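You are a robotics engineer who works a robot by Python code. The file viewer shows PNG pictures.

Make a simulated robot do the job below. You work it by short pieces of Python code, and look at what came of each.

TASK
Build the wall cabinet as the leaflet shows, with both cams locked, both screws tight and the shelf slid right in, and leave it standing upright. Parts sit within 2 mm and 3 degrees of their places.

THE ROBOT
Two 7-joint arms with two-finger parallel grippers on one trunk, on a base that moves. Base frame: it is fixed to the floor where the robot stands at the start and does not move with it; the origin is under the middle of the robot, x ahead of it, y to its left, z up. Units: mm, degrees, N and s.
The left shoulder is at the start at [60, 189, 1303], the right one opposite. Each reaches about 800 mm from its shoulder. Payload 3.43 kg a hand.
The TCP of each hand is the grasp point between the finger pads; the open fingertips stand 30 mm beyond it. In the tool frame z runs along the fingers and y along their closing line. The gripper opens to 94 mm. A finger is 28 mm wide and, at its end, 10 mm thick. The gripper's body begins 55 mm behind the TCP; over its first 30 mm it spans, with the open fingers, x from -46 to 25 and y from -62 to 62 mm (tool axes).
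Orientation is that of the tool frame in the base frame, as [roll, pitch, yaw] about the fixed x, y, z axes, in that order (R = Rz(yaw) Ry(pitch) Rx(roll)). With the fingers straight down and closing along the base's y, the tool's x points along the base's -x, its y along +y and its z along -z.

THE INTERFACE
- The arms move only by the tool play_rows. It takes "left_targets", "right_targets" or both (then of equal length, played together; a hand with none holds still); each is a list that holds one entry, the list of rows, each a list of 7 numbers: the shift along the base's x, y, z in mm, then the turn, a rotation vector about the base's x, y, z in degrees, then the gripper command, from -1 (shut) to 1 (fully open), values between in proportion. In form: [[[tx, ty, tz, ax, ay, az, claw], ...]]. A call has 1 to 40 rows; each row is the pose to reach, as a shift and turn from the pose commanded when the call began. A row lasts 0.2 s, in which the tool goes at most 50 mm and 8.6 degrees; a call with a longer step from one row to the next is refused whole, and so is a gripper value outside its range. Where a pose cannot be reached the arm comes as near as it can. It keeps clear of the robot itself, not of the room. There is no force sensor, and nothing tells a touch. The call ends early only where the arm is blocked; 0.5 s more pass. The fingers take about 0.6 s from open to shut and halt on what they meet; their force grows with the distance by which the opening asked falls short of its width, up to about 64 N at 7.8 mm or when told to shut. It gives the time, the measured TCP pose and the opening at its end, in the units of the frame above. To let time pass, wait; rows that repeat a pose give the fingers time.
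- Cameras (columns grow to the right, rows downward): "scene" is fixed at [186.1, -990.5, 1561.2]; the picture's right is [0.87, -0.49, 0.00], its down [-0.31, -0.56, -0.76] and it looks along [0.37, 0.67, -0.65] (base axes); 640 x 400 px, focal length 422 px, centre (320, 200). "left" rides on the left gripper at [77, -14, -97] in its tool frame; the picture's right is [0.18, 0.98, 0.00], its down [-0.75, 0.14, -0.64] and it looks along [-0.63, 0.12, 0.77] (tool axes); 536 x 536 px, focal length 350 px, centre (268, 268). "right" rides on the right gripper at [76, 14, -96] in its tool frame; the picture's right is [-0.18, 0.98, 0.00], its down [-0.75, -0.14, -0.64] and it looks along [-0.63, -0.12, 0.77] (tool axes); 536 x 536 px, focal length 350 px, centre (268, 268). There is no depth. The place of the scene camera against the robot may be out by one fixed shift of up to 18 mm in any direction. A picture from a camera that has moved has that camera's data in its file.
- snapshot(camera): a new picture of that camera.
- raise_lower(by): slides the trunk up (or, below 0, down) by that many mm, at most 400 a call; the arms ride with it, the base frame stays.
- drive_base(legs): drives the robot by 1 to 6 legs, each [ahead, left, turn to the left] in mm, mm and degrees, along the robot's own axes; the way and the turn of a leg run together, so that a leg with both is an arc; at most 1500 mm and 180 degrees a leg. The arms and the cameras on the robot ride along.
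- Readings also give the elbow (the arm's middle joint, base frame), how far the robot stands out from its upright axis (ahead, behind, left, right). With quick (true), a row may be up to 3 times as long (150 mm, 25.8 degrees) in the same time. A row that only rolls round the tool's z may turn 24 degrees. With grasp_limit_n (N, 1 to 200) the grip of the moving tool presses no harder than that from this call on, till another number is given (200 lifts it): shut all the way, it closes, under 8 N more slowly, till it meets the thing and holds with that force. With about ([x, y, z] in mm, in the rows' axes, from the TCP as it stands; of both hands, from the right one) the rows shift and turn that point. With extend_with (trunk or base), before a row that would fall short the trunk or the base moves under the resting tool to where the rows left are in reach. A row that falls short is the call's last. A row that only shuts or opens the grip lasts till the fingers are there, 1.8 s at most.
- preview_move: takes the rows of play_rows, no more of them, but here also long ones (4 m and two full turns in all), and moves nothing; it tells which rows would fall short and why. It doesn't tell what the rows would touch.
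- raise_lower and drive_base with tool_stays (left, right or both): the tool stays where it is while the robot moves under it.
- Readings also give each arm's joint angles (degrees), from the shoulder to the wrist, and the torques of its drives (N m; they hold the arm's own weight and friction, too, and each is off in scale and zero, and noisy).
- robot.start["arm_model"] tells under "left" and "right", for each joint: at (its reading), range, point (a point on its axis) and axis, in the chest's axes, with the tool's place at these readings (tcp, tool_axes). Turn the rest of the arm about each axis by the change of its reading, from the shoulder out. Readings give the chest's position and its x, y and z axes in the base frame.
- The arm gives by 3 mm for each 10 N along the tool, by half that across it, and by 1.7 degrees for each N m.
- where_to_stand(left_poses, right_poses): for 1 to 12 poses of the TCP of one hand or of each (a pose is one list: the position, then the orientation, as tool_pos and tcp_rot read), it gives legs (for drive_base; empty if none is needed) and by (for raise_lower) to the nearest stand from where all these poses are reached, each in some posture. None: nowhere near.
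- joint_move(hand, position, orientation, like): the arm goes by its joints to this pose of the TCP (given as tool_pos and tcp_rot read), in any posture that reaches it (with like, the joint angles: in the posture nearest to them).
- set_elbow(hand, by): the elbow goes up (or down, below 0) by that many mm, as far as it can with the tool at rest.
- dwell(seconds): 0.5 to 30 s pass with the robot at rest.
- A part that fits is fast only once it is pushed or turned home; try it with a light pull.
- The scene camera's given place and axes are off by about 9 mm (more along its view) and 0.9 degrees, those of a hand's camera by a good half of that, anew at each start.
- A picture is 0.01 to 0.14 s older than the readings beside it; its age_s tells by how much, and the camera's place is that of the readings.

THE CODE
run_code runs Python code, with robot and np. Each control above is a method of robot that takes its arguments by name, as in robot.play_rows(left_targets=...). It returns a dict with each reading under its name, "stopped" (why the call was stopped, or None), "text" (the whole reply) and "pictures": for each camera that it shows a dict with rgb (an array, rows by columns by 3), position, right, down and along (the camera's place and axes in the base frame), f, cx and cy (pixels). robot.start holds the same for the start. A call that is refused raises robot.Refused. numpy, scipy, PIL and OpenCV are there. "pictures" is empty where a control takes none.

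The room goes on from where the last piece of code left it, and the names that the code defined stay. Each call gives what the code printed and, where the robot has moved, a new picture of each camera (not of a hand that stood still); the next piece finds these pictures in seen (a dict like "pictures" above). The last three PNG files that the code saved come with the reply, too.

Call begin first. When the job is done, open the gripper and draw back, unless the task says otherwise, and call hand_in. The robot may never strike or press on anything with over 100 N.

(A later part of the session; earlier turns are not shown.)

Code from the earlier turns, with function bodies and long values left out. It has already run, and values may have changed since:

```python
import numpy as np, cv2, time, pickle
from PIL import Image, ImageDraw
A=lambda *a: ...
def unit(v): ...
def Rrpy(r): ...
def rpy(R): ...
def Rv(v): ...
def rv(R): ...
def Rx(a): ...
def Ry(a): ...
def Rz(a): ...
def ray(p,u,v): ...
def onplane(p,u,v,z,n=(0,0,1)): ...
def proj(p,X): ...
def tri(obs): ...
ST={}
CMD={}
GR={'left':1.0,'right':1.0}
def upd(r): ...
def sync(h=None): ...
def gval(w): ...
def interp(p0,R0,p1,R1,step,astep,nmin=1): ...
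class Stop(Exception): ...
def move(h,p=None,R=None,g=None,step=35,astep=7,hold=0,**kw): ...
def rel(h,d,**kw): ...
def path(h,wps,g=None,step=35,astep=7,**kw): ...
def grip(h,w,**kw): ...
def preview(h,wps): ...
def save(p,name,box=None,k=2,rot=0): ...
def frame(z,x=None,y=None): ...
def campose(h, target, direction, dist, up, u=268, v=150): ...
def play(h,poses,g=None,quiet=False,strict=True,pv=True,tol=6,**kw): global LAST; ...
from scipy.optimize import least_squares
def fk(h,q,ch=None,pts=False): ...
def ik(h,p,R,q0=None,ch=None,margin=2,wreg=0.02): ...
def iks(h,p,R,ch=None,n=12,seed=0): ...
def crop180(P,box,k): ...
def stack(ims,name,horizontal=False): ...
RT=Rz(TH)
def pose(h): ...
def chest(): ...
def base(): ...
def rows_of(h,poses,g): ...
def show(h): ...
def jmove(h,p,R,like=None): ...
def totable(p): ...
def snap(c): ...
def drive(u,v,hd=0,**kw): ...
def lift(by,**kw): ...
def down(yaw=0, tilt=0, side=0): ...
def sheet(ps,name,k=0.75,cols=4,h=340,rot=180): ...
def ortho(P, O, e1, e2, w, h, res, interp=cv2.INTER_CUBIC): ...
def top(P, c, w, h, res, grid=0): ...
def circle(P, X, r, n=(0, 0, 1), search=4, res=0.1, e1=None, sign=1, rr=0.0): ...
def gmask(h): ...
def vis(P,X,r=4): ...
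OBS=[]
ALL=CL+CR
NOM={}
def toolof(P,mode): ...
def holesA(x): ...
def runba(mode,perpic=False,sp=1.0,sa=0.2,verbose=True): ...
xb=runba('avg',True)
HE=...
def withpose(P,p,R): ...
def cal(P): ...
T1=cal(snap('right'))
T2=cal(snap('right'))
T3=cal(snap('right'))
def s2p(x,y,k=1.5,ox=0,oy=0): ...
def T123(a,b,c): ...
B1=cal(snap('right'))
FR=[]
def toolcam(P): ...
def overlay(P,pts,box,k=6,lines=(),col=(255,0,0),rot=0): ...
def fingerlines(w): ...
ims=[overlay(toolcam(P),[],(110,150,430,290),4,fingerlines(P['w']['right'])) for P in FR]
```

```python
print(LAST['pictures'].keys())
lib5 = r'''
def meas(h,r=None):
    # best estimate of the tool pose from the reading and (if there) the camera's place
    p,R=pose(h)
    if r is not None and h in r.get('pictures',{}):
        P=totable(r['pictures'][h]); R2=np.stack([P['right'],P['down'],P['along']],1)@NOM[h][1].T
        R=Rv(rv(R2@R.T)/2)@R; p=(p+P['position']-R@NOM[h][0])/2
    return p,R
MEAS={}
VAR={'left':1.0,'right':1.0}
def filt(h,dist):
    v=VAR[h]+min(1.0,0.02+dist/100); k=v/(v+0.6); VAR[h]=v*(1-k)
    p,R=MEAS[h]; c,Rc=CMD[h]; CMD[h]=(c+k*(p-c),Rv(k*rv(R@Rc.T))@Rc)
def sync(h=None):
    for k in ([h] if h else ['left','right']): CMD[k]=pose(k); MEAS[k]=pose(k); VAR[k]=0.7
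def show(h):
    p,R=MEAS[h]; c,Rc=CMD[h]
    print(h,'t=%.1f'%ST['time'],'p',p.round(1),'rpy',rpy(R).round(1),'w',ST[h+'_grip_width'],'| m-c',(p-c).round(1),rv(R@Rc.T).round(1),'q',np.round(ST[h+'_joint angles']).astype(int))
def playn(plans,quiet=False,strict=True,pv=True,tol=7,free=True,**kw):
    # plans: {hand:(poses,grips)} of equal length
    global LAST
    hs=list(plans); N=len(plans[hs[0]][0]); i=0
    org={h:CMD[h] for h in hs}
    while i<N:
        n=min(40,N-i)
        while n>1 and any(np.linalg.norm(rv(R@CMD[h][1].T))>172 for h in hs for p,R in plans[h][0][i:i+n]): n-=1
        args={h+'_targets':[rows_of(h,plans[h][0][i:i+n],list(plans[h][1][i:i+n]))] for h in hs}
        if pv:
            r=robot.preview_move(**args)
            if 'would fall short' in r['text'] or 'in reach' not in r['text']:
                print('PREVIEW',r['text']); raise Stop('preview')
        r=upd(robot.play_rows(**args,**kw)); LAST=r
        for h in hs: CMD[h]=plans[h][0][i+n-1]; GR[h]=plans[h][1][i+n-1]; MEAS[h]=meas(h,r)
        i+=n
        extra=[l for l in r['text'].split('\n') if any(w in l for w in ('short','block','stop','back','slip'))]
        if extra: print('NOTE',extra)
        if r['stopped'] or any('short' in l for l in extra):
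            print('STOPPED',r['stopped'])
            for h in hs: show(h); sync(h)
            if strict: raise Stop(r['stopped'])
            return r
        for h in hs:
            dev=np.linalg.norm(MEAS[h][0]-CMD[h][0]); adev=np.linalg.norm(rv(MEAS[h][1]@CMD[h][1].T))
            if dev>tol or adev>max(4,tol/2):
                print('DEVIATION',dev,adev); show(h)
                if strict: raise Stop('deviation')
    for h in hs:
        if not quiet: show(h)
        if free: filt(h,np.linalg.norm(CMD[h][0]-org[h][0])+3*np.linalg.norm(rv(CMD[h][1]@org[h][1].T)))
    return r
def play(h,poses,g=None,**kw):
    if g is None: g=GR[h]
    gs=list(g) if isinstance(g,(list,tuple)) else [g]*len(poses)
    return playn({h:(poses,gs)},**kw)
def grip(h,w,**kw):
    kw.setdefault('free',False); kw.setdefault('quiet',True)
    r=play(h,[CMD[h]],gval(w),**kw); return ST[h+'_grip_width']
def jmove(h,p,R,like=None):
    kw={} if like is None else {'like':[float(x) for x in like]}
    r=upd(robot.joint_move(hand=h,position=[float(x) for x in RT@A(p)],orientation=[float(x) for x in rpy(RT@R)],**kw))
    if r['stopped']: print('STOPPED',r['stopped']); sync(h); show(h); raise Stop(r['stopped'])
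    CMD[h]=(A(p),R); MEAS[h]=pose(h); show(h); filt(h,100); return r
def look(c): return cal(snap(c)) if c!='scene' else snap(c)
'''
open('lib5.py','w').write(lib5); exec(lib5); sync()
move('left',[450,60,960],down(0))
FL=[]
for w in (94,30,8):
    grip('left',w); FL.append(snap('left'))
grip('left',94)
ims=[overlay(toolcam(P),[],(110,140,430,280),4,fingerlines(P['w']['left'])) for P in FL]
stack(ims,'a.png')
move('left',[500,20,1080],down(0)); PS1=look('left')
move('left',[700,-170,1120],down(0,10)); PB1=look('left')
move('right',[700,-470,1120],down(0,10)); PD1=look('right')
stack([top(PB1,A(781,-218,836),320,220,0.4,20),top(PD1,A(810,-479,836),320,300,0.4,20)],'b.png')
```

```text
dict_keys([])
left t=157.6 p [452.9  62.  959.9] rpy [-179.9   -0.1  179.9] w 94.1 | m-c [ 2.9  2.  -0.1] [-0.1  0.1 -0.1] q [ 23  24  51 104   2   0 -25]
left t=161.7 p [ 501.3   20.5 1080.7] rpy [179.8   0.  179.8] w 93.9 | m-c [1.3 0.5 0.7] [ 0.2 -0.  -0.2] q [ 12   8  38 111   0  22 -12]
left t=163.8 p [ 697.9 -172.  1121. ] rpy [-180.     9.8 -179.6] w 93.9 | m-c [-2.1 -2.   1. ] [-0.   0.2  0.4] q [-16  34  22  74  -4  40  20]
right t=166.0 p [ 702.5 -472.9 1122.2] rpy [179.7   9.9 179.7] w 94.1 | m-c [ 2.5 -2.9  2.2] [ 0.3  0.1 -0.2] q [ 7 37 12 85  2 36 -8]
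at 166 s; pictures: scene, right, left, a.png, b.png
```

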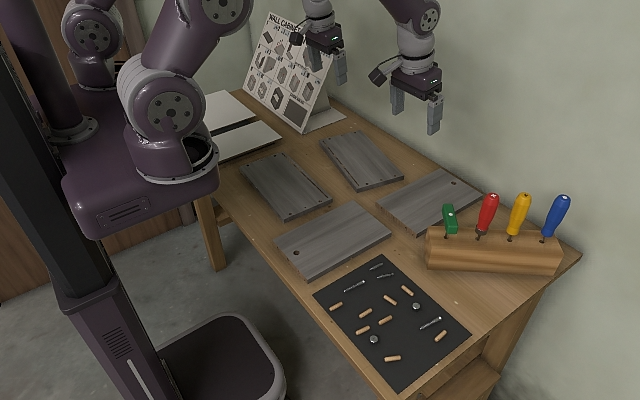

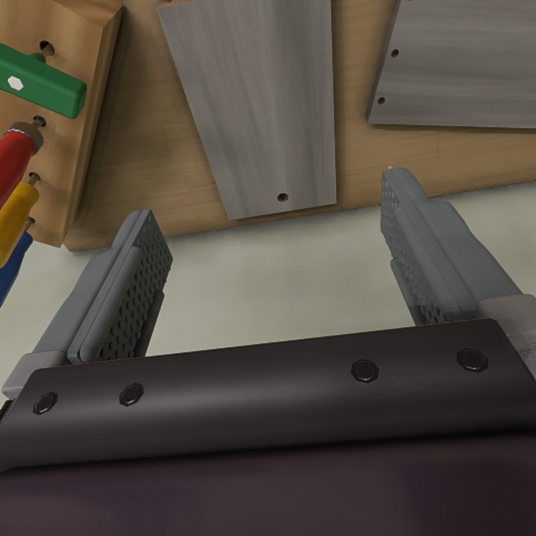

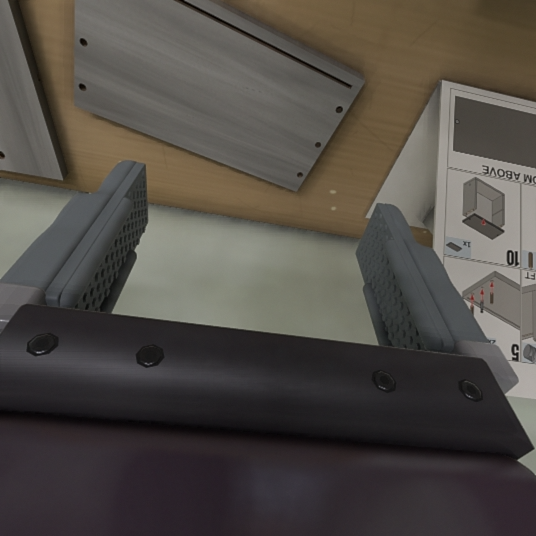

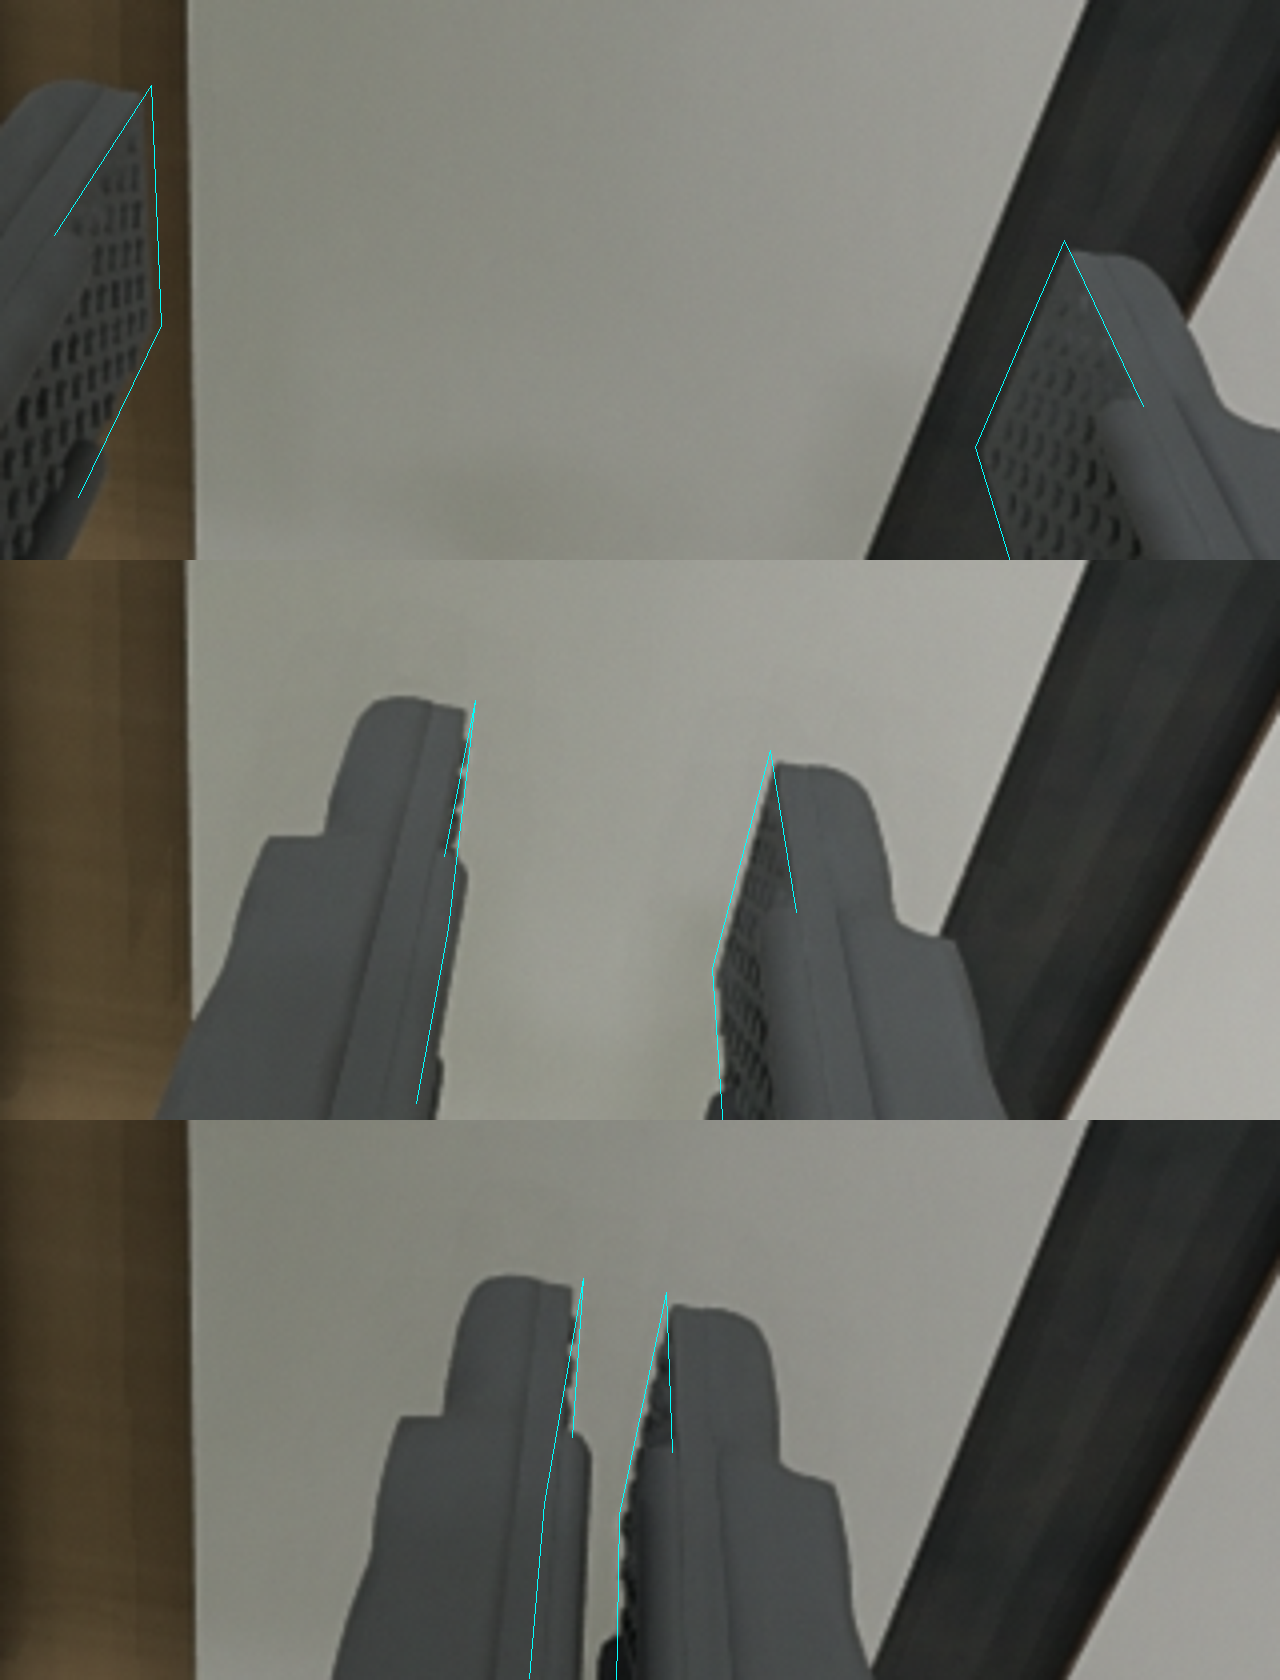

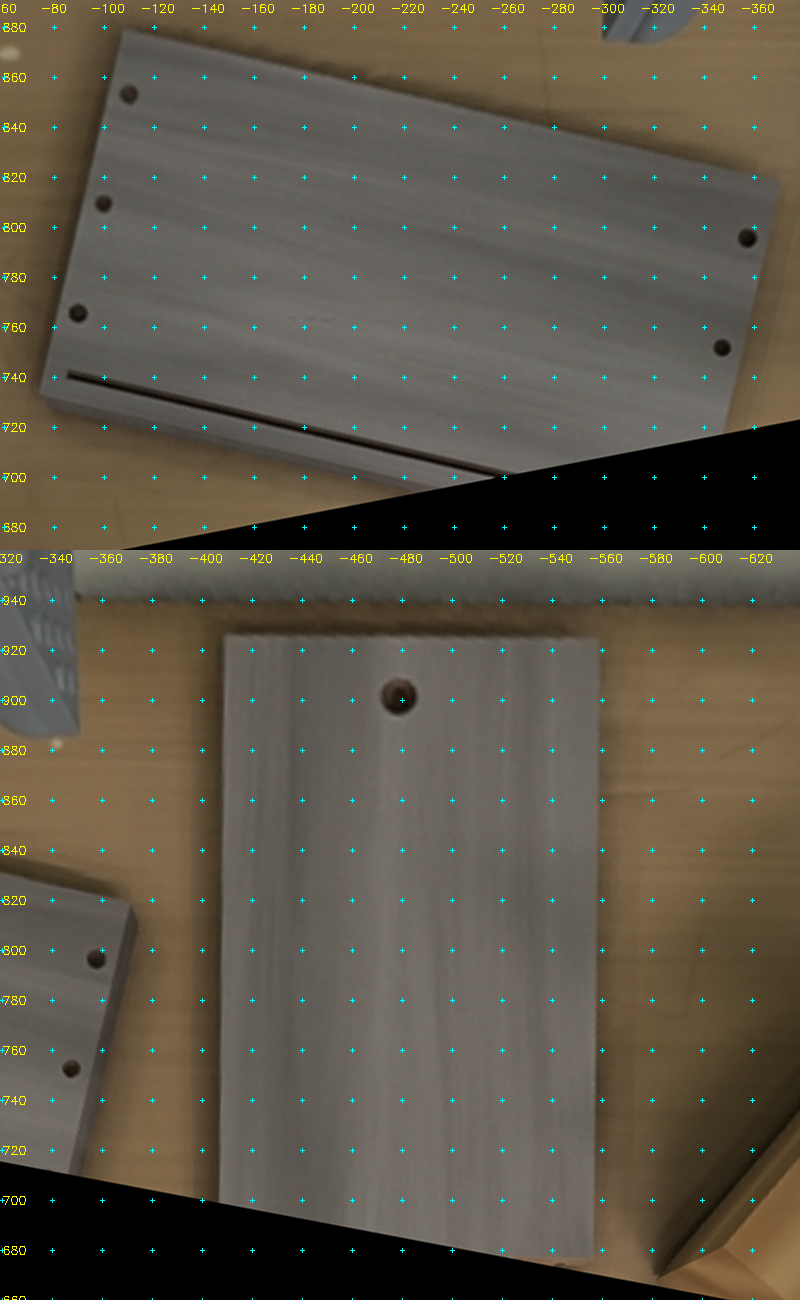

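```python
FO=[]
def addf(h,w,oy,L,R,far=False):
    for s,c in ((-1,L),(1,R)):
        if c: FO.append((h,w,s,-1 if far else 1,A(c[0]/4+110,c[1]/4+oy)))
addf('right',93.9,150,(162,236),(1088,82)); addf('right',93.9,150,None,(1079,325),True); addf('right',59.9,150,(317,211),(912,111)); addf('right',30.1,150,(456,187),(763,136)); addf('right',8.3,150,(560,171),(655,153))
addf('left',94,140,(140,95),(1068,251)); addf('left',94,140,(152,331),(982,451),True); addf('left',30,140,(466,151),(775,203)); addf('left',30,140,None,(718,415),True); addf('left',8.2,140,(572,168),(672,185))
T_=[toolof(P,'avg') for P in ALL]; n=len(ALL)
def fba(x,parts=False):
    H=holesA(list(x[:4])+[254,45]); r=[]; cams=[]; he={}
    for k,h in enumerate(('left','right')): he[h]=(NOM[h][0]+x[6+6*k:9+6*k],Rv(x[9+6*k:12+6*k])@NOM[h][1])
    for i,P in enumerate(ALL):
        p,R=T_[i]; p=p+x[20+6*i:23+6*i]; R=Rv(x[23+6*i:26+6*i])@R; t,Rc=he[P['cam']]; cams.append((p+R@t,R@Rc))
    for i,j,uv in OBS:
        c,Rc=cams[i]; d=Rc.T@(H[j]-c); r+=list(268+349.9*d[:2]/d[2]-uv)
    r2=[]
    for h,w,s,sx,uv in FO:
        t,Rc=he[h]; d=Rc.T@(A(sx*(14+x[18]),s*(w/2+x[4]),30+x[5])-t); r2+=list(268+349.9*d[:2]/d[2]-uv)
    if parts: return np.array(r),np.array(r2),he
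    return np.concatenate([np.array(r)/0.2,np.array(r2)/0.4,x[6:9]/5,x[9:12]/0.6,x[12:15]/5,x[15:18]/0.6,[x[5]/0.4,x[18]/0.4,x[19]],(x[20:].reshape(n,6)/A(.55,.55,.55,.1,.1,.1)).ravel()])
x0=np.zeros(20+6*n); x0[:4]=xb[:4]
s=least_squares(fba,x0,max_nfev=15); r1,r2,he=fba(s.x,True); print(s.x[:20],r1.std(),r2.std(),s.cost)
for h in he: print(h,he[h][0],HE[h][0],rv(he[h][1]@HE[h][1].T))
HE=he; HA=holesA(list(s.x[:4])+[254,45]); ZT=s.x[2]-16; print('table z',ZT)
move('right',[470,-440,1130],down(0,5)); PC1=look('right')
stack([top(PC1,A(540,-440,836),320,380,0.4,20),top(cal(PS1),A(521,40,847),240,340,0.4,20)],'b.png',True)
```

```text
[ 524.63 -188.39  835.84   -3.56    0.88   -0.26    2.88    4.56   -4.41
    0.16   -0.26    0.33    3.41   -0.22   -3.28    0.01    0.06   -0.39
   -0.12   -0.  ] 0.12532159020930705 0.43734937727720863 98.67743970093765
left [  78.73  -10.3  -101.23] [  77.52  -10.43 -101.72] [ 0.   -0.2   0.03]
right [ 79.4   14.37 -99.32] [ 79.12  14.39 -98.99] [-0.05  0.01 -0.03]
table z 819.8355091063013
right t=167.9 p [ 470.  -437.9 1129.3] rpy [180.    5.1 179.7] w 94.1 | m-c [-0.   2.1 -0.7] [-0.  -0.1 -0.3] q [  5   1  25 131   1  18  -6]
at 168 s; pictures: scene, right, b.png
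```

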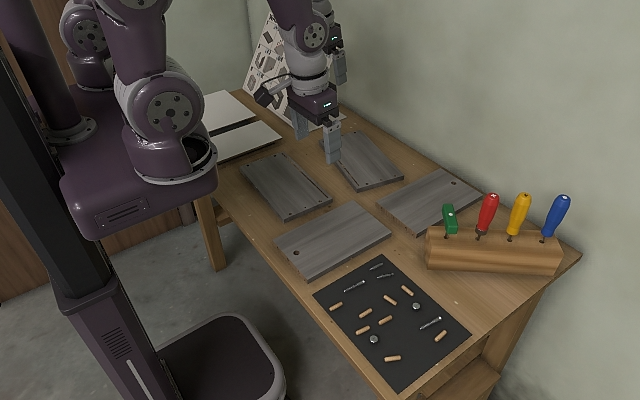

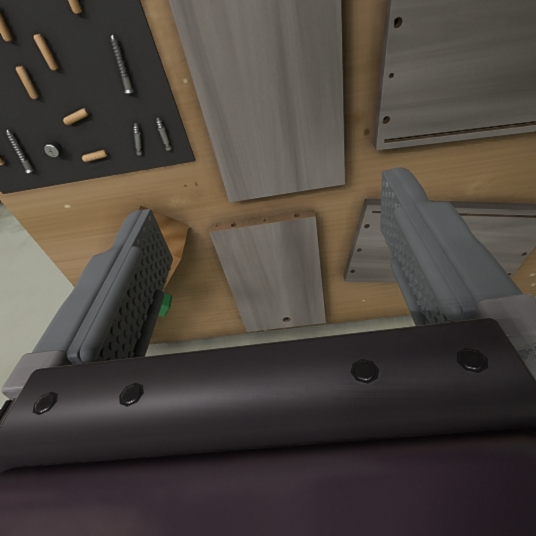

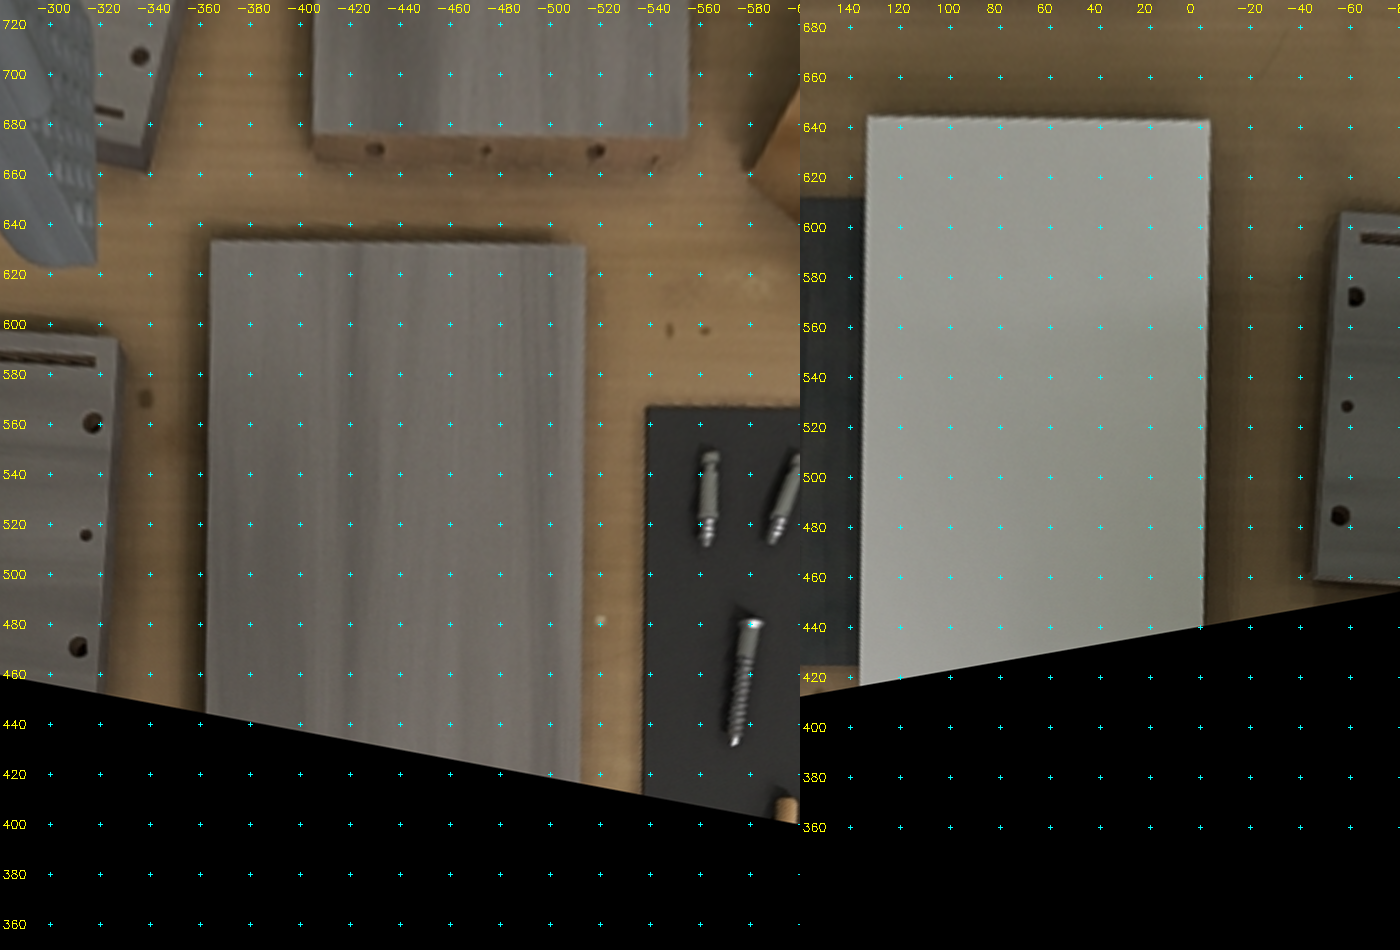

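```python
move('left',[450,0,1100],down(0)); move('right',[450,-380,1100],down(0))
drive(130,-110,0); lift(-120)
for h,v in (('right',-280),('left',-110)):
    move(h,[405,v,950],down(0),g=-1); move(h,[405,v,856])
    z0=CMD[h][0][2]
    for z in (853,851,849,847,845,843):
        move(h,[CMD[h][0][0],CMD[h][0][1],z],free=False,quiet=True,tol=12); P=snap(h); print(h,z,toolof(P,'avg')[0].round(1),ST[h+'_joint torques'])
    move(h,[405,v,960],g=1)
```

```text
left t=170.1 p [ 446.4    1.  1098.7] rpy [-179.6    0.6  180. ] w 93.9 | m-c [-3.6  1.  -1.3] [-0.4 -0.6 -0. ] q [ 10  -3  40 123   1  19 -12]
right t=171.1 p [ 448.9 -380.7 1098.2] rpy [-179.9    0.2 -180. ] w 94.1 | m-c [-1.1 -0.7 -1.8] [-0.1 -0.2 -0. ] q [ -9   6  28 130   0  16   9]
base [ 129.2 -108.3    0.1] None stands out [346.0, 262.0, 294.0, 262.0]
chest [ 131.17 -110.36 1163.1 ] None
right t=176.4 p [ 405.9 -280.2  949.1] rpy [ 179.8   -0.1 -179.8] w 0.4 | m-c [ 0.9 -0.2 -0.9] [0.2 0.1 0.2] q [ -5   7  34 133   2   6   2]
right t=177.5 p [ 402.4 -279.9  855.2] rpy [ 179.8   -0.2 -179.9] w 0.4 | m-c [-2.6  0.1 -0.8] [ 0.1  0.1 -0. ] q [ -5   4  65 110  14   1  -9]
right 853 [ 403.5 -279.9  853.4] [0.6, -7.22, -4.89, -1.44, 0.03, 0.06, -0.08]
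right 851 [ 403.1 -279.4  850.2] [0.37, -7.49, -4.77, -1.56, 0.1, -0.04, -0.08]
right 849 [ 403.6 -279.3  849.8] [0.22, -6.31, -4.77, -0.95, 0.03, -0.02, 0.04]
right 847 [ 403.6 -279.3  849.8] [0.14, -4.39, -3.58, -0.94, 0.05, -0.17, 0.02]
right 845 [ 403.6 -279.3  849.8] [0.24, -3.07, -2.56, -0.25, 0.05, -0.17, -0.02]
right 843 [ 403.6 -279.2  849.9] [-0.09, -1.73, -1.54, 0.1, 0.01, -0.11, -0.02]
right t=181.9 p [ 406.8 -278.   960.3] rpy [ 179.9   -0.2 -179.8] w 93.8 | m-c [1.8 2.  0.3] [-0.1  0.   0.1] q [ -5   8  25 137   1  10   4]
left t=184.4 p [ 407.3 -109.3  950.5] rpy [179.8   0.  179.8] w 0.0 | m-c [2.3 0.7 0.5] [ 0.2 -0.  -0.2] q [-41  10  35 116  -1  19  42]
left t=185.5 p [ 402.6 -112.2  853.5] rpy [179.7   0.  179.7] w 0.0 | m-c [-2.4 -2.2 -2.5] [ 0.2 -0.  -0.2] q [-42  25  43 107  -3   5  44]
left 853 [ 403.4 -109.9  852.1] [1.15, -8.92, -7.82, -1.98, 0.04, -0.11, 0.01]
left 851 [ 403.5 -110.8  851.1] [1.06, -9.3, -7.77, -1.85, -0.02, -0.13, 0.07]
left 849 [ 403.  -111.6  849.4] [0.95, -8.07, -7.28, -2.01, 0.04, -0.22, 0.0]
left 847 [ 403.1 -111.5  849.4] [1.02, -6.5, -6.42, -1.87, 0.09, -0.3, 0.04]
left 845 [ 403.1 -111.5  849.4] [0.59, -4.89, -5.23, -1.95, 0.14, -0.38, 0.01]
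left 843 [ 403.1 -111.5  849.4] [0.34, -3.44, -4.14, -1.83, 0.1, -0.53, -0.01]
left t=189.2 p [ 404.8 -110.5  961.2] rpy [-179.8    0.3 -179.8] w 94.1 | m-c [-0.2 -0.5  1.2] [-0.5 -0.3  0.5] q [-41   8  34 117   0  21  42]
at 189 s; pictures: scene, right, left
```

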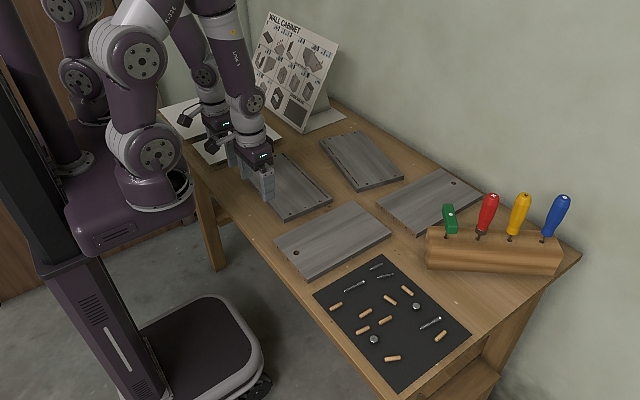

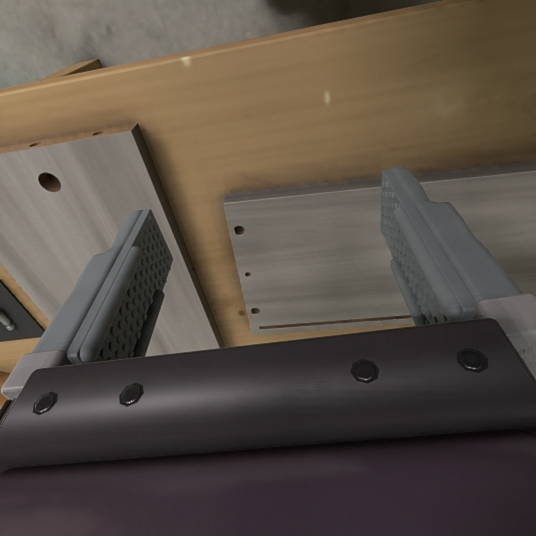

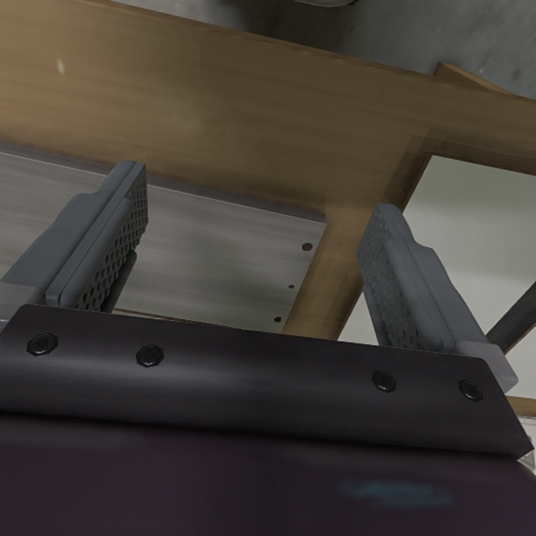

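```python
lib6 = r'''
def dirv(a): return A(np.cos(np.radians(a)),np.sin(np.radians(a)),0)
def both(wl,wr,step=25,astep=5,g=None,**kw):
    # wl, wr: lists of waypoints (p,R), same count; both hands in step
    out={'left':[],'right':[]}; cur={h:CMD[h] for h in out}
    for a,b in zip(wl,wr):
        w={'left':a,'right':b}
        w={h:(cur[h][0] if w[h][0] is None else A(w[h][0]),cur[h][1] if w[h][1] is None else w[h][1]) for h in w}
        n=max(len(interp(*cur[h],*w[h],step,astep)) for h in w)
        for h in w: out[h]+=interp(*cur[h],*w[h],1e9,1e9,n); cur[h]=w[h]
    return playn({h:(out[h],[GR[h] if g is None else g]*len(out[h])) for h in out},**kw)
def vice(c,ang,half,gap,z,flip=()):
    # left hand on the side 'ang' of the centre c, right hand opposite; cameras outward unless flipped
    o={}
    for h,a in (('left',ang),('right',ang+180)):
        p=A(c[0],c[1],z)+dirv(a)*(half+14+gap); o[h]=(p,down(a+(0 if h in flip else 180)))
    return o
def vgo(wps,**kw): return both([w['left'] for w in wps],[w['right'] for w in wps],**kw)
def vcarry(c0,c1,da,lift=0,n=None,mid=None,**kw):
    # move both commanded poses rigidly: centre c0->c1, turn da, lifted by lift
    c0=A(c0[0],c0[1],0); c1=A(c1[0],c1[1],0)
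    n=n or int(max(abs(da)/3.5,np.linalg.norm(c1-c0)/12,2))
    S=[(0,lift*(i+1)/3) for i in range(3)] if lift else []
    S+=[((1-np.cos(np.pi*(i+1)/n))/4+(i+1)/n/2,lift) for i in range(n)]
    pl={}
    for h in ('left','right'):
        p,R=CMD[h]; pl[h]=([(c0+(c1-c0)*s+Rz(da*s)@(p-c0)+A(0,0,z),Rz(da*s)@R) for s,z in S],[GR[h]]*len(S))
    return playn(pl,free=False,tol=9,**kw)
def vshift(d=(0,0,0),inward=0,**kw):
    e=unit((CMD['right'][0]-CMD['left'][0])*A(1,1,0))
    return both([(CMD['left'][0]+A(d)+e*inward,None)],[(CMD['right'][0]+A(d)-e*inward,None)],**kw)
'''
open('lib6.py','w').write(lib6); exec(lib6)
cA=A(529.6,-188.7); 
V=vice(cA,90-3.56,135,4,900)
move('left',V['left'][0]+A(0,0,50),V['left'][1]); move('right',V['right'][0]+A(0,0,50),V['right'][1])
vgo([V]); vgo([vice(cA,90-3.56,135,4,872)])
PL=look('left'); PR=look('right')
def rect(c,yaw,a,b,z):
    return [A(c[0],c[1],z)+Rz(yaw)@A(x*a/2,y*b/2,0) for x,y in ((1,1),(1,-1),(-1,-1),(-1,1),(1,1))]
def foot(h,P): 
    p,R=P['est']; return [[(p+R@A(x,s*y,30))*A(1,1,0)+A(0,0,836) for x,y in ((14,47),(14,57),(-14,57),(-14,47),(14,47))] for s in (1,-1)]
stack([overlay(P,[],(0,0,536,340),2,[rect(cA,-3.56,150,270,835.8)]+foot(h,P),rot=180) for h,P in (('left',PL),('right',PR))],'a.png')
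```

```text
left t=192.6 p [540.4 -35.6 949. ] rpy [180.   -0.4  86.3] w 94.1 | m-c [ 1.3  0.4 -1. ] [ 0.4 -0.  -0.1] q [-18  22  29 100  -1  29 -74]
right t=196.2 p [ 519.6 -341.3  948.3] rpy [-180.     0.2  -93.6] w 93.8 | m-c [-0.5  0.1 -1.7] [ 0.2 -0.  -0. ] q [  8  22  20 115   0  23 -94]
left t=197.1 p [538.7 -33.9 898.9] rpy [-179.9    0.    86.6] w 94.1 | m-c [-0.4  2.  -1.1] [0.  0.1 0.2] q [-18  27  32  98   0  23 -75]
right t=197.1 p [ 519.7 -342.7  900. ] rpy [-180.     0.2  -93.7] w 93.8 | m-c [-0.4 -1.3  0. ] [ 0.2 -0.  -0.1] q [  8  29  24 112   1  16 -94]
left t=198.1 p [538.2 -36.4 873.1] rpy [180.    0.1  86.6] w 94.1 | m-c [-0.9 -0.4  1.1] [-0.1  0.   0.2] q [-18  31  33  96   0  20 -75]
right t=198.1 p [ 521.  -342.2  873.3] rpy [-180.     0.2  -93.6] w 93.8 | m-c [ 0.9 -0.8  1.3] [ 0.2 -0.  -0. ] q [  8  33  26 109   1  12 -95]
at 198 s; pictures: scene, right, left, a.png
```

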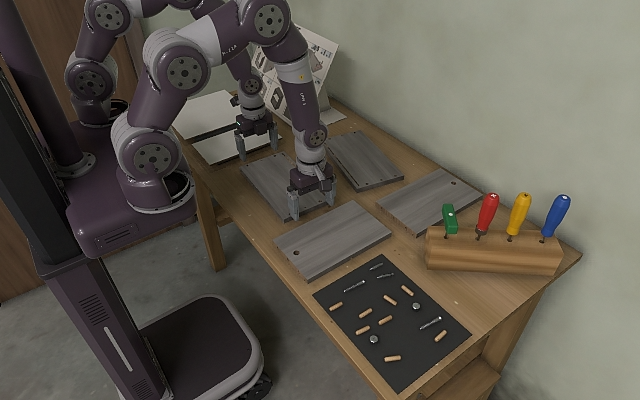

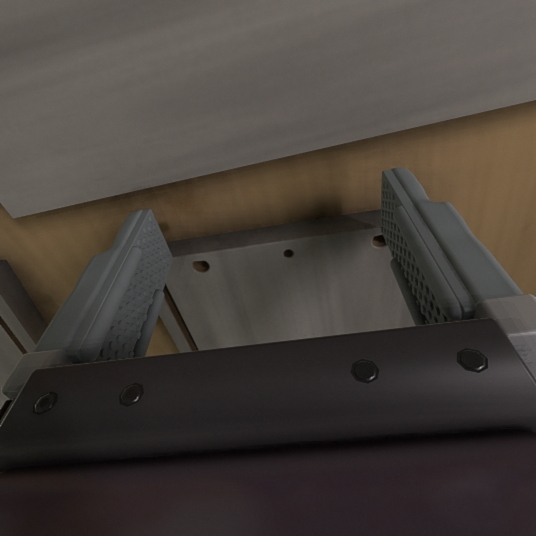

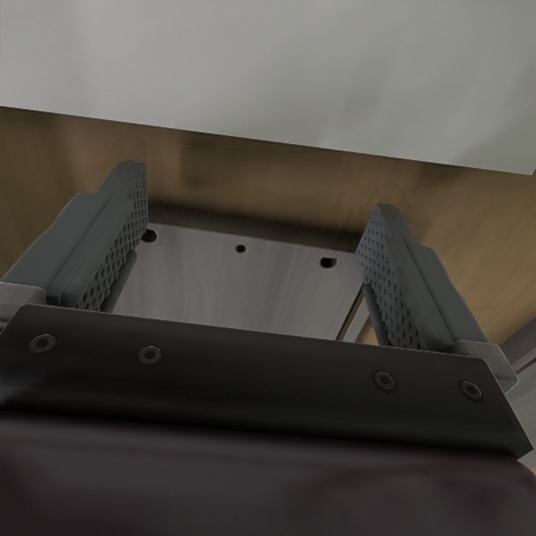

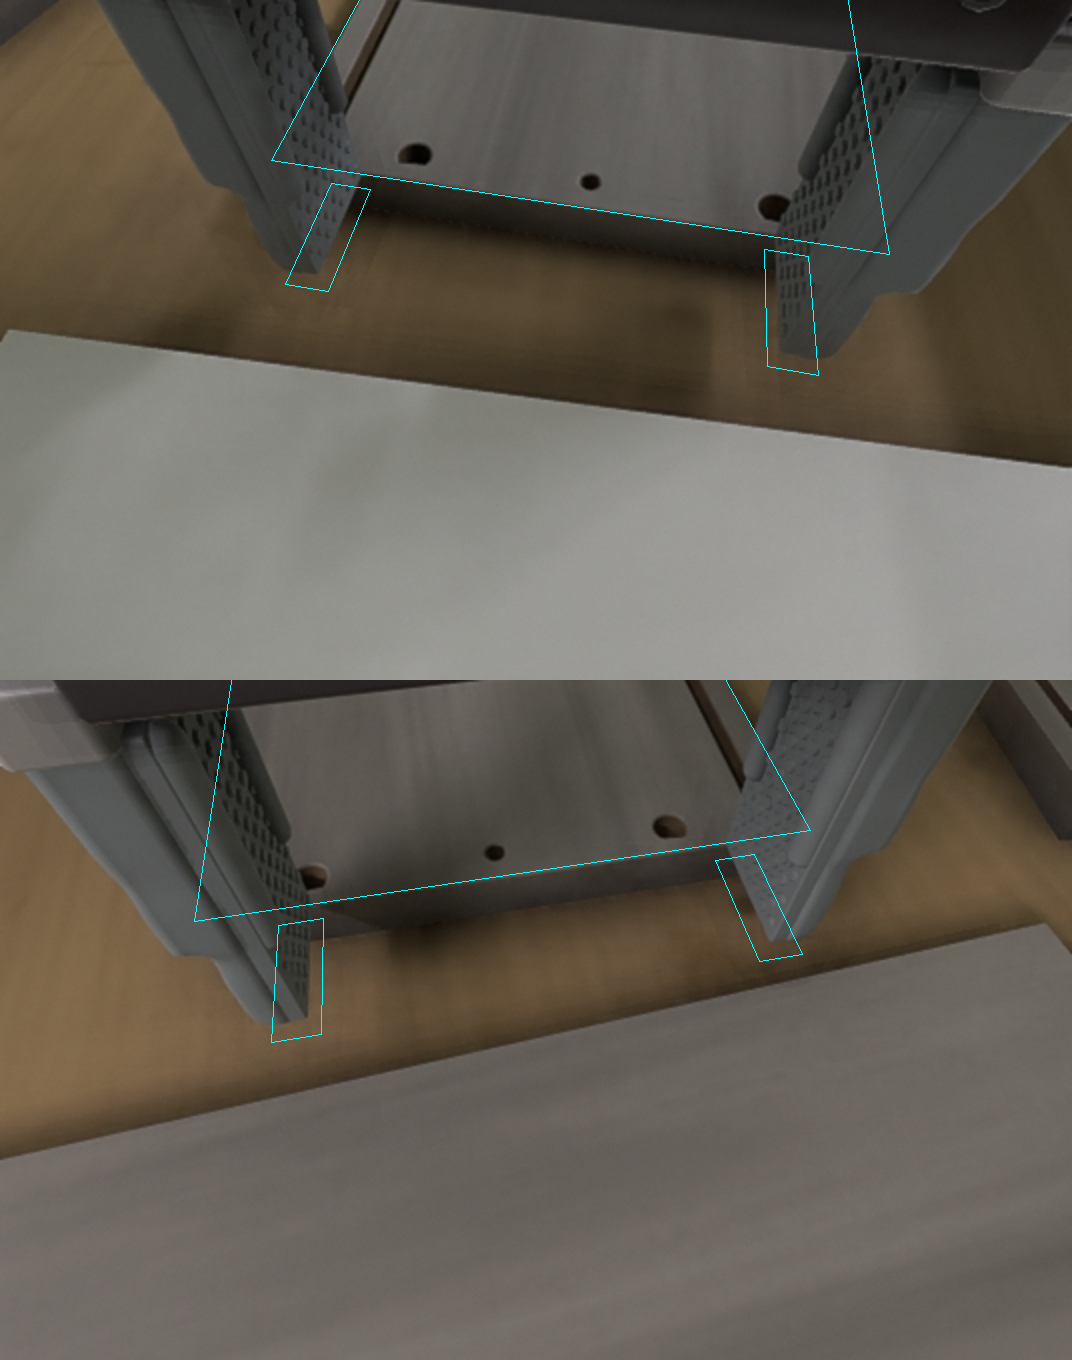

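```python
vgo([vice(cA,90-3.56,135,4,853.5)],step=10)
tq0={h:A(ST[h+'_joint torques']) for h in ('left','right')}
vshift(inward=7,step=3.5,free=False)
print({h:A(ST[h+'_joint torques'])-tq0[h] for h in tq0})
vshift((0,0,8),step=4,free=False)
print({h:A(ST[h+'_joint torques'])-tq0[h] for h in tq0})
```

```text
left t=198.9 p [539.9 -36.5 852.3] rpy [-179.9    0.    86.6] w 94.1 | m-c [ 0.8 -0.5 -1.2] [0.  0.1 0.2] q [-18  34  34  94   0  18 -75]
right t=198.9 p [ 518.7 -341.9  851.9] rpy [179.9   0.2 -93.6] w 93.8 | m-c [-1.4 -0.5 -1.6] [ 0.2  0.1 -0. ] q [  8  36  27 108   1  10 -95]
left t=199.8 p [538.4 -40.1 854.3] rpy [-179.9   -0.6   86.6] w 94.0 | m-c [-0.7  3.2  1.4] [0.6 0.  0.1] q [-19  34  34  94  -2  18 -73]
right t=199.8 p [ 519.7 -337.7  853.1] rpy [-179.9   -0.4  -93.3] w 93.8 | m-c [-0.2 -3.1  0.4] [-0.5 -0.1  0.3] q [  6  36  27 108  -2   9 -90]
{'left': array([-5.04, -0.22, -1.32, -1.6 ,  0.85, -0.64,  0.03]), 'right': array([-4.19,  0.38, -0.04, -0.17,  0.5 ,  0.03,  0.06])}
left t=200.7 p [538.  -40.6 859.7] rpy [-179.9   -0.6   86.6] w 94.0 | m-c [-1.   2.6 -1.2] [0.6 0.  0.1] q [-19  34  34  94  -2  19 -73]
right t=200.7 p [ 520.2 -336.9  861.1] rpy [-179.9   -0.5  -93.3] w 93.8 | m-c [ 0.2 -2.2  0.4] [-0.6 -0.1  0.3] q [  6  34  26 108  -3  10 -90]
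{'left': array([-5.94, -1.1 , -2.37, -2.  ,  0.68, -0.55, -0.21]), 'right': array([-3.96, -0.7 , -0.63, -0.63,  0.48, -0.21, -0.01])}
at 201 s; pictures: scene, right, left
```

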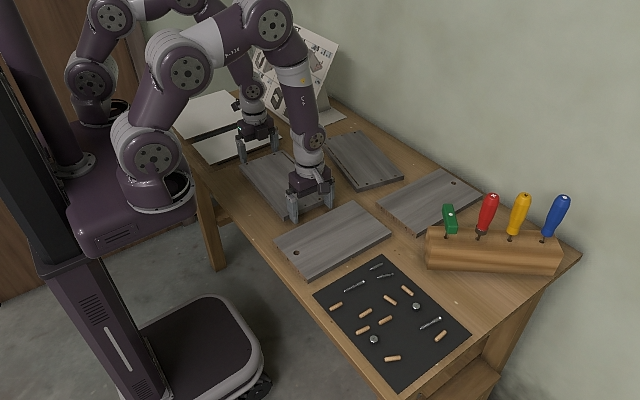

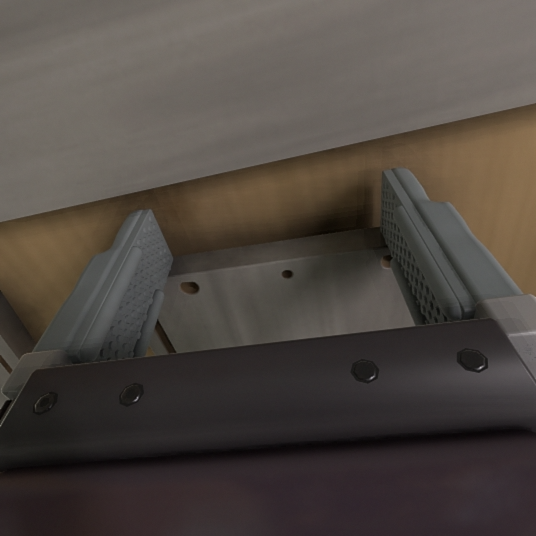

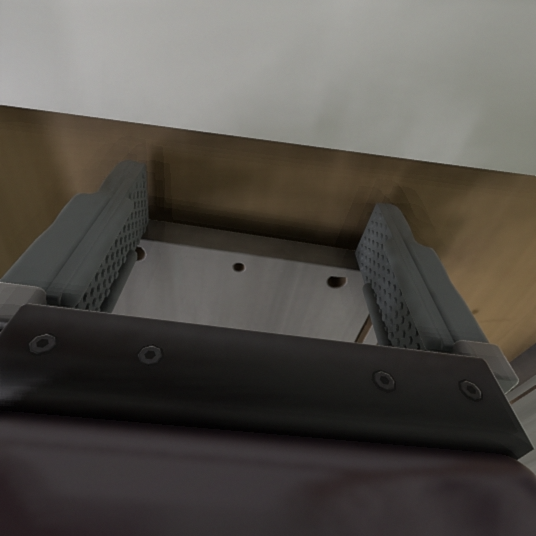

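```python
vcarry(cA,(520,-184),0)
vcarry((520,-184),(494,-184),93.56)
vcarry((494,-184),(494,-112),0)
vshift((0,0,-8),step=4,free=False)
vshift(inward=-9,step=4.5)
vshift((0,0,110))
```

```text
left t=201.3 p [528.4 -35.6 859.9] rpy [180.   -0.6  86.6] w 94.0 | m-c [-1.1  2.9 -1. ] [ 0.6 -0.1  0.1] q [-19  32  35  96  -2  17 -73]
right t=201.3 p [ 511.2 -334.1  861.5] rpy [-180.    -0.6  -93.4] w 93.8 | m-c [ 0.9 -4.1  0.8] [-0.7 -0.   0.2] q [  6  33  27 110  -4   9 -88]
PREVIEW left hand would fall short: row 16, 17, 18, 19, 20, 21, 22, 23, 24, 25, 26 (row 16: the arm would meet the robot's body; short by 13.0 mm and 4.0 degrees; the last pose is in reach with the trunk moved by 50.0 mm; with extend_with the robot looks for a place from which the rows are in reach)
Traceback (most recent call last):
  File "code31", line 3, in <module>
    vcarry((520,-184),(494,-184),93.56)
    ~~~~~~^^^^^^^^^^^^^^^^^^^^^^^^^^^^^
Stop: preview
at 201 s; pictures: scene, right, left
```

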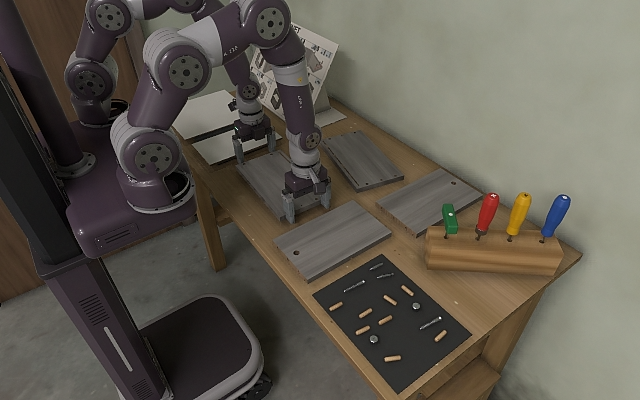

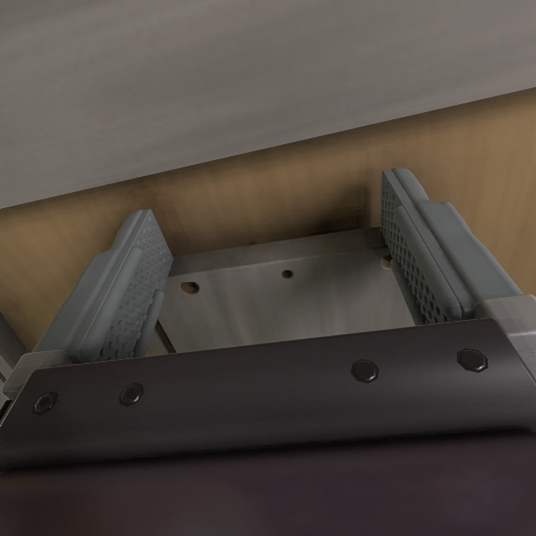

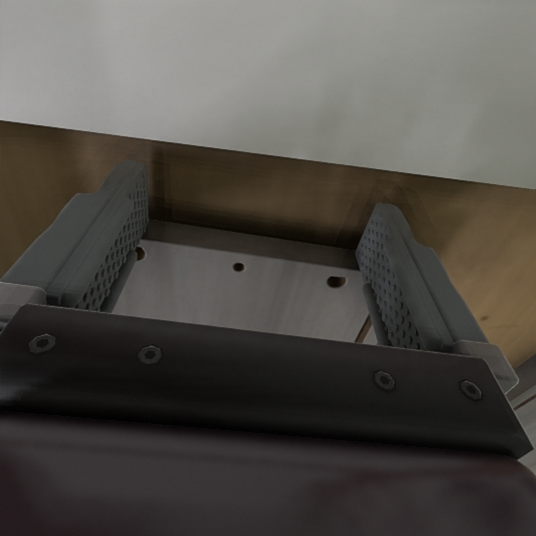

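```python
vshift((0,0,-8),step=4,free=False,quiet=True)
vshift(inward=-7,step=3.5,quiet=True)
vshift((0,0,30),quiet=True)
lift(110,tool_stays='both')
vgo([vice((520,-184),90-3.56,135,4,880)]); vgo([vice((520,-184),90-3.56,135,4,853.5)],step=10)
vshift(inward=7,step=3.5,free=False); vshift((0,0,8),step=4,free=False)
vcarry((520,-184),(494,-184),93.56)
vcarry((494,-184),(494,-112),0)
vshift((0,0,-8),step=4,free=False)
vshift(inward=-9,step=4.5)
vshift((0,0,110))
```

```text
chest [ 133.29 -111.13 1223.4 ] None
left t=208.2 p [529.  -31.3 879.7] rpy [-179.9    0.    86.7] w 94.1 | m-c [-0.5 -0.  -0.3] [0.  0.1 0.3] q [-18  43  33  94   0  10 -76]
right t=208.2 p [ 511.  -336.2  881.2] rpy [179.9  -0.1 -93.5] w 93.8 | m-c [0.5 0.5 1.2] [-0.1  0.1  0.1] q [  6  46  25 107  -1   2 -92]
left t=209.4 p [529.7 -30.9 855.6] rpy [-179.9    0.    86.6] w 94.1 | m-c [0.2 0.4 2.1] [0.  0.1 0.2] q [-18  47  34  90   0   9 -76]
right t=209.4 p [ 511.2 -335.1  853.2] rpy [179.9  -0.1 -93.5] w 93.8 | m-c [ 0.7  1.6 -0.3] [-0.1  0.1  0.1] q [  7  50  26 103  -2   0 -91]
left t=210.1 p [530.  -36.3 856.4] rpy [-179.9   -0.3   86.6] w 94.1 | m-c [0.8 1.8 1.8] [0.3 0.  0.1] q [-19  47  34  90  -1   9 -73]
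right t=210.1 p [ 511.6 -333.5  853.8] rpy [-180.     0.   -93.5] w 93.8 | m-c [ 0.3 -4.6  0.5] [ 0.  -0.1  0. ] q [  6  50  27 103  -3   0 -90]
left t=210.8 p [528.4 -34.9 861.5] rpy [-179.9   -0.5   86.7] w 94.1 | m-c [-0.8  3.2 -1.1] [0.5 0.  0.2] q [-19  46  34  91  -2  10 -72]
right t=210.8 p [ 511.9 -332.6  859.4] rpy [179.9  -0.1 -93.4] w 93.8 | m-c [ 0.6 -3.7 -1.9] [-0.   0.1  0.1] q [  6  48  28 103  -5   1 -87]
NOTE ['stopped in row 25 (left hand): the arm was blocked; the commanded pose is now the measured one']
STOPPED stopped in row 25 (left hand): the arm was blocked; the commanded pose is now the measured one
left t=216.1 p [ 348.7 -162.   862.6] rpy [179.6  -0.9 172.5] w 94.1 | m-c [ 0.9 21.8  0. ] [ 0.5  0.9 -7.6] q [-57  37  38 106  41   0   8]
right t=216.1 p [ 644.5 -203.1  862.7] rpy [180.   -0.9  -7.7] w 93.8 | m-c [  5.4 -19.4   1.4] [-0.  -0.9 -7.7] q [ -12   64    6   83   -1   26 -160]
Traceback (most recent call last):
  File "code32", line 8, in <module>
    vcarry((520,-184),(494,-184),93.56)
    ~~~~~~^^^^^^^^^^^^^^^^^^^^^^^^^^^^^
Stop: stopped in row 25 (left hand): the arm was blocked; the commanded pose is now the measured one
at 216 s; pictures: scene, right, left
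```

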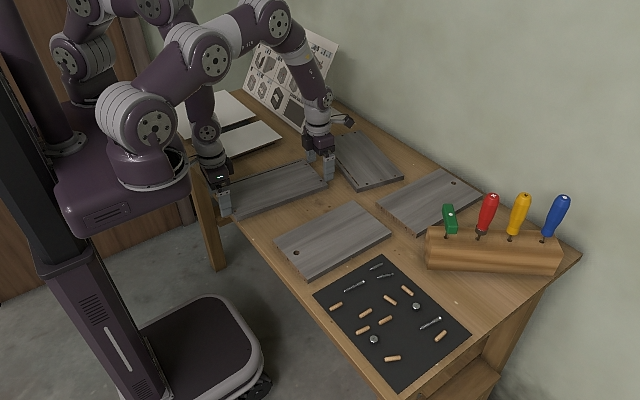

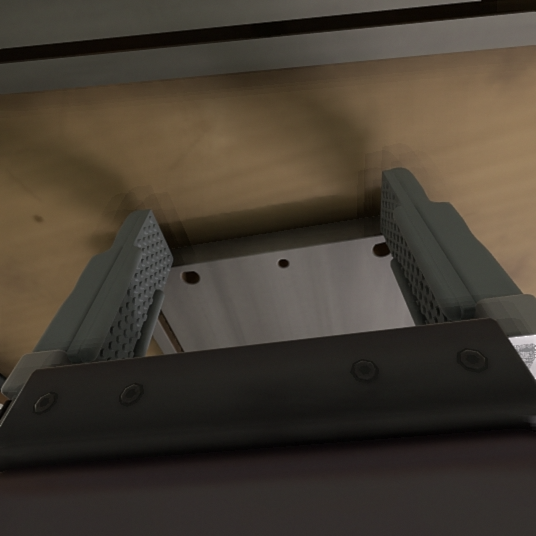

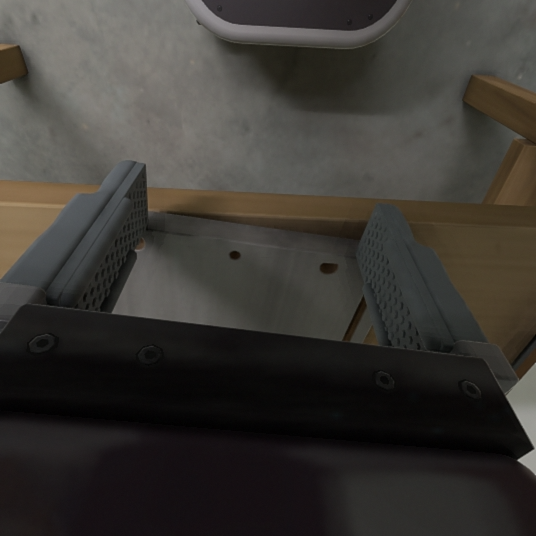

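```python
print(ST['left_joint torques'],ST['right_joint torques'],ST['left_elbow'],chest()[0])
vshift(inward=-6,step=3)
vshift((0,0,60))
PL=look('left'); PR=look('right')
stack([top(PL,A(400,-170,835.8),200,120,0.25,20),top(PR,A(600,-195,835.8),200,120,0.25,20)],'a.png')
```

```text
[0.94, -10.37, -8.34, -1.76, -0.02, -0.51, -0.03] [-0.13, -14.64, -6.11, -3.76, 0.18, 0.45, 0.02] [344.8, -93.9, 1341.3] [ 133.62 -111.67 1202.4 ]
left t=216.9 p [ 343.3 -161.   862.2] rpy [179.7  -0.7 172.3] w 94.1 | m-c [ 0.5  0.3 -0.4] [-0.1 -0.2 -0.2] q [-58  35  41 105  41   0   9]
right t=216.9 p [ 649.4 -204.4  862. ] rpy [180.   -0.6  -7.7] w 93.8 | m-c [-1.1 -0.5 -0.7] [0.  0.3 0. ] q [ -12   65    5   81   -1   28 -160]
PREVIEW left hand would fall short: row 2, 3 (row 2: the arm would meet the robot's body; short by 21.0 mm and 0.0 degrees; the last pose is in reach with the trunk moved by 50.0 mm; with extend_with the robot looks for a place from which the rows are in reach)
Traceback (most recent call last):
  File "code33", line 4, in <module>
    vshift((0,0,60))
    ~~~~~~^^^^^^^^^^
Stop: preview
at 217 s; pictures: scene, right, left
```

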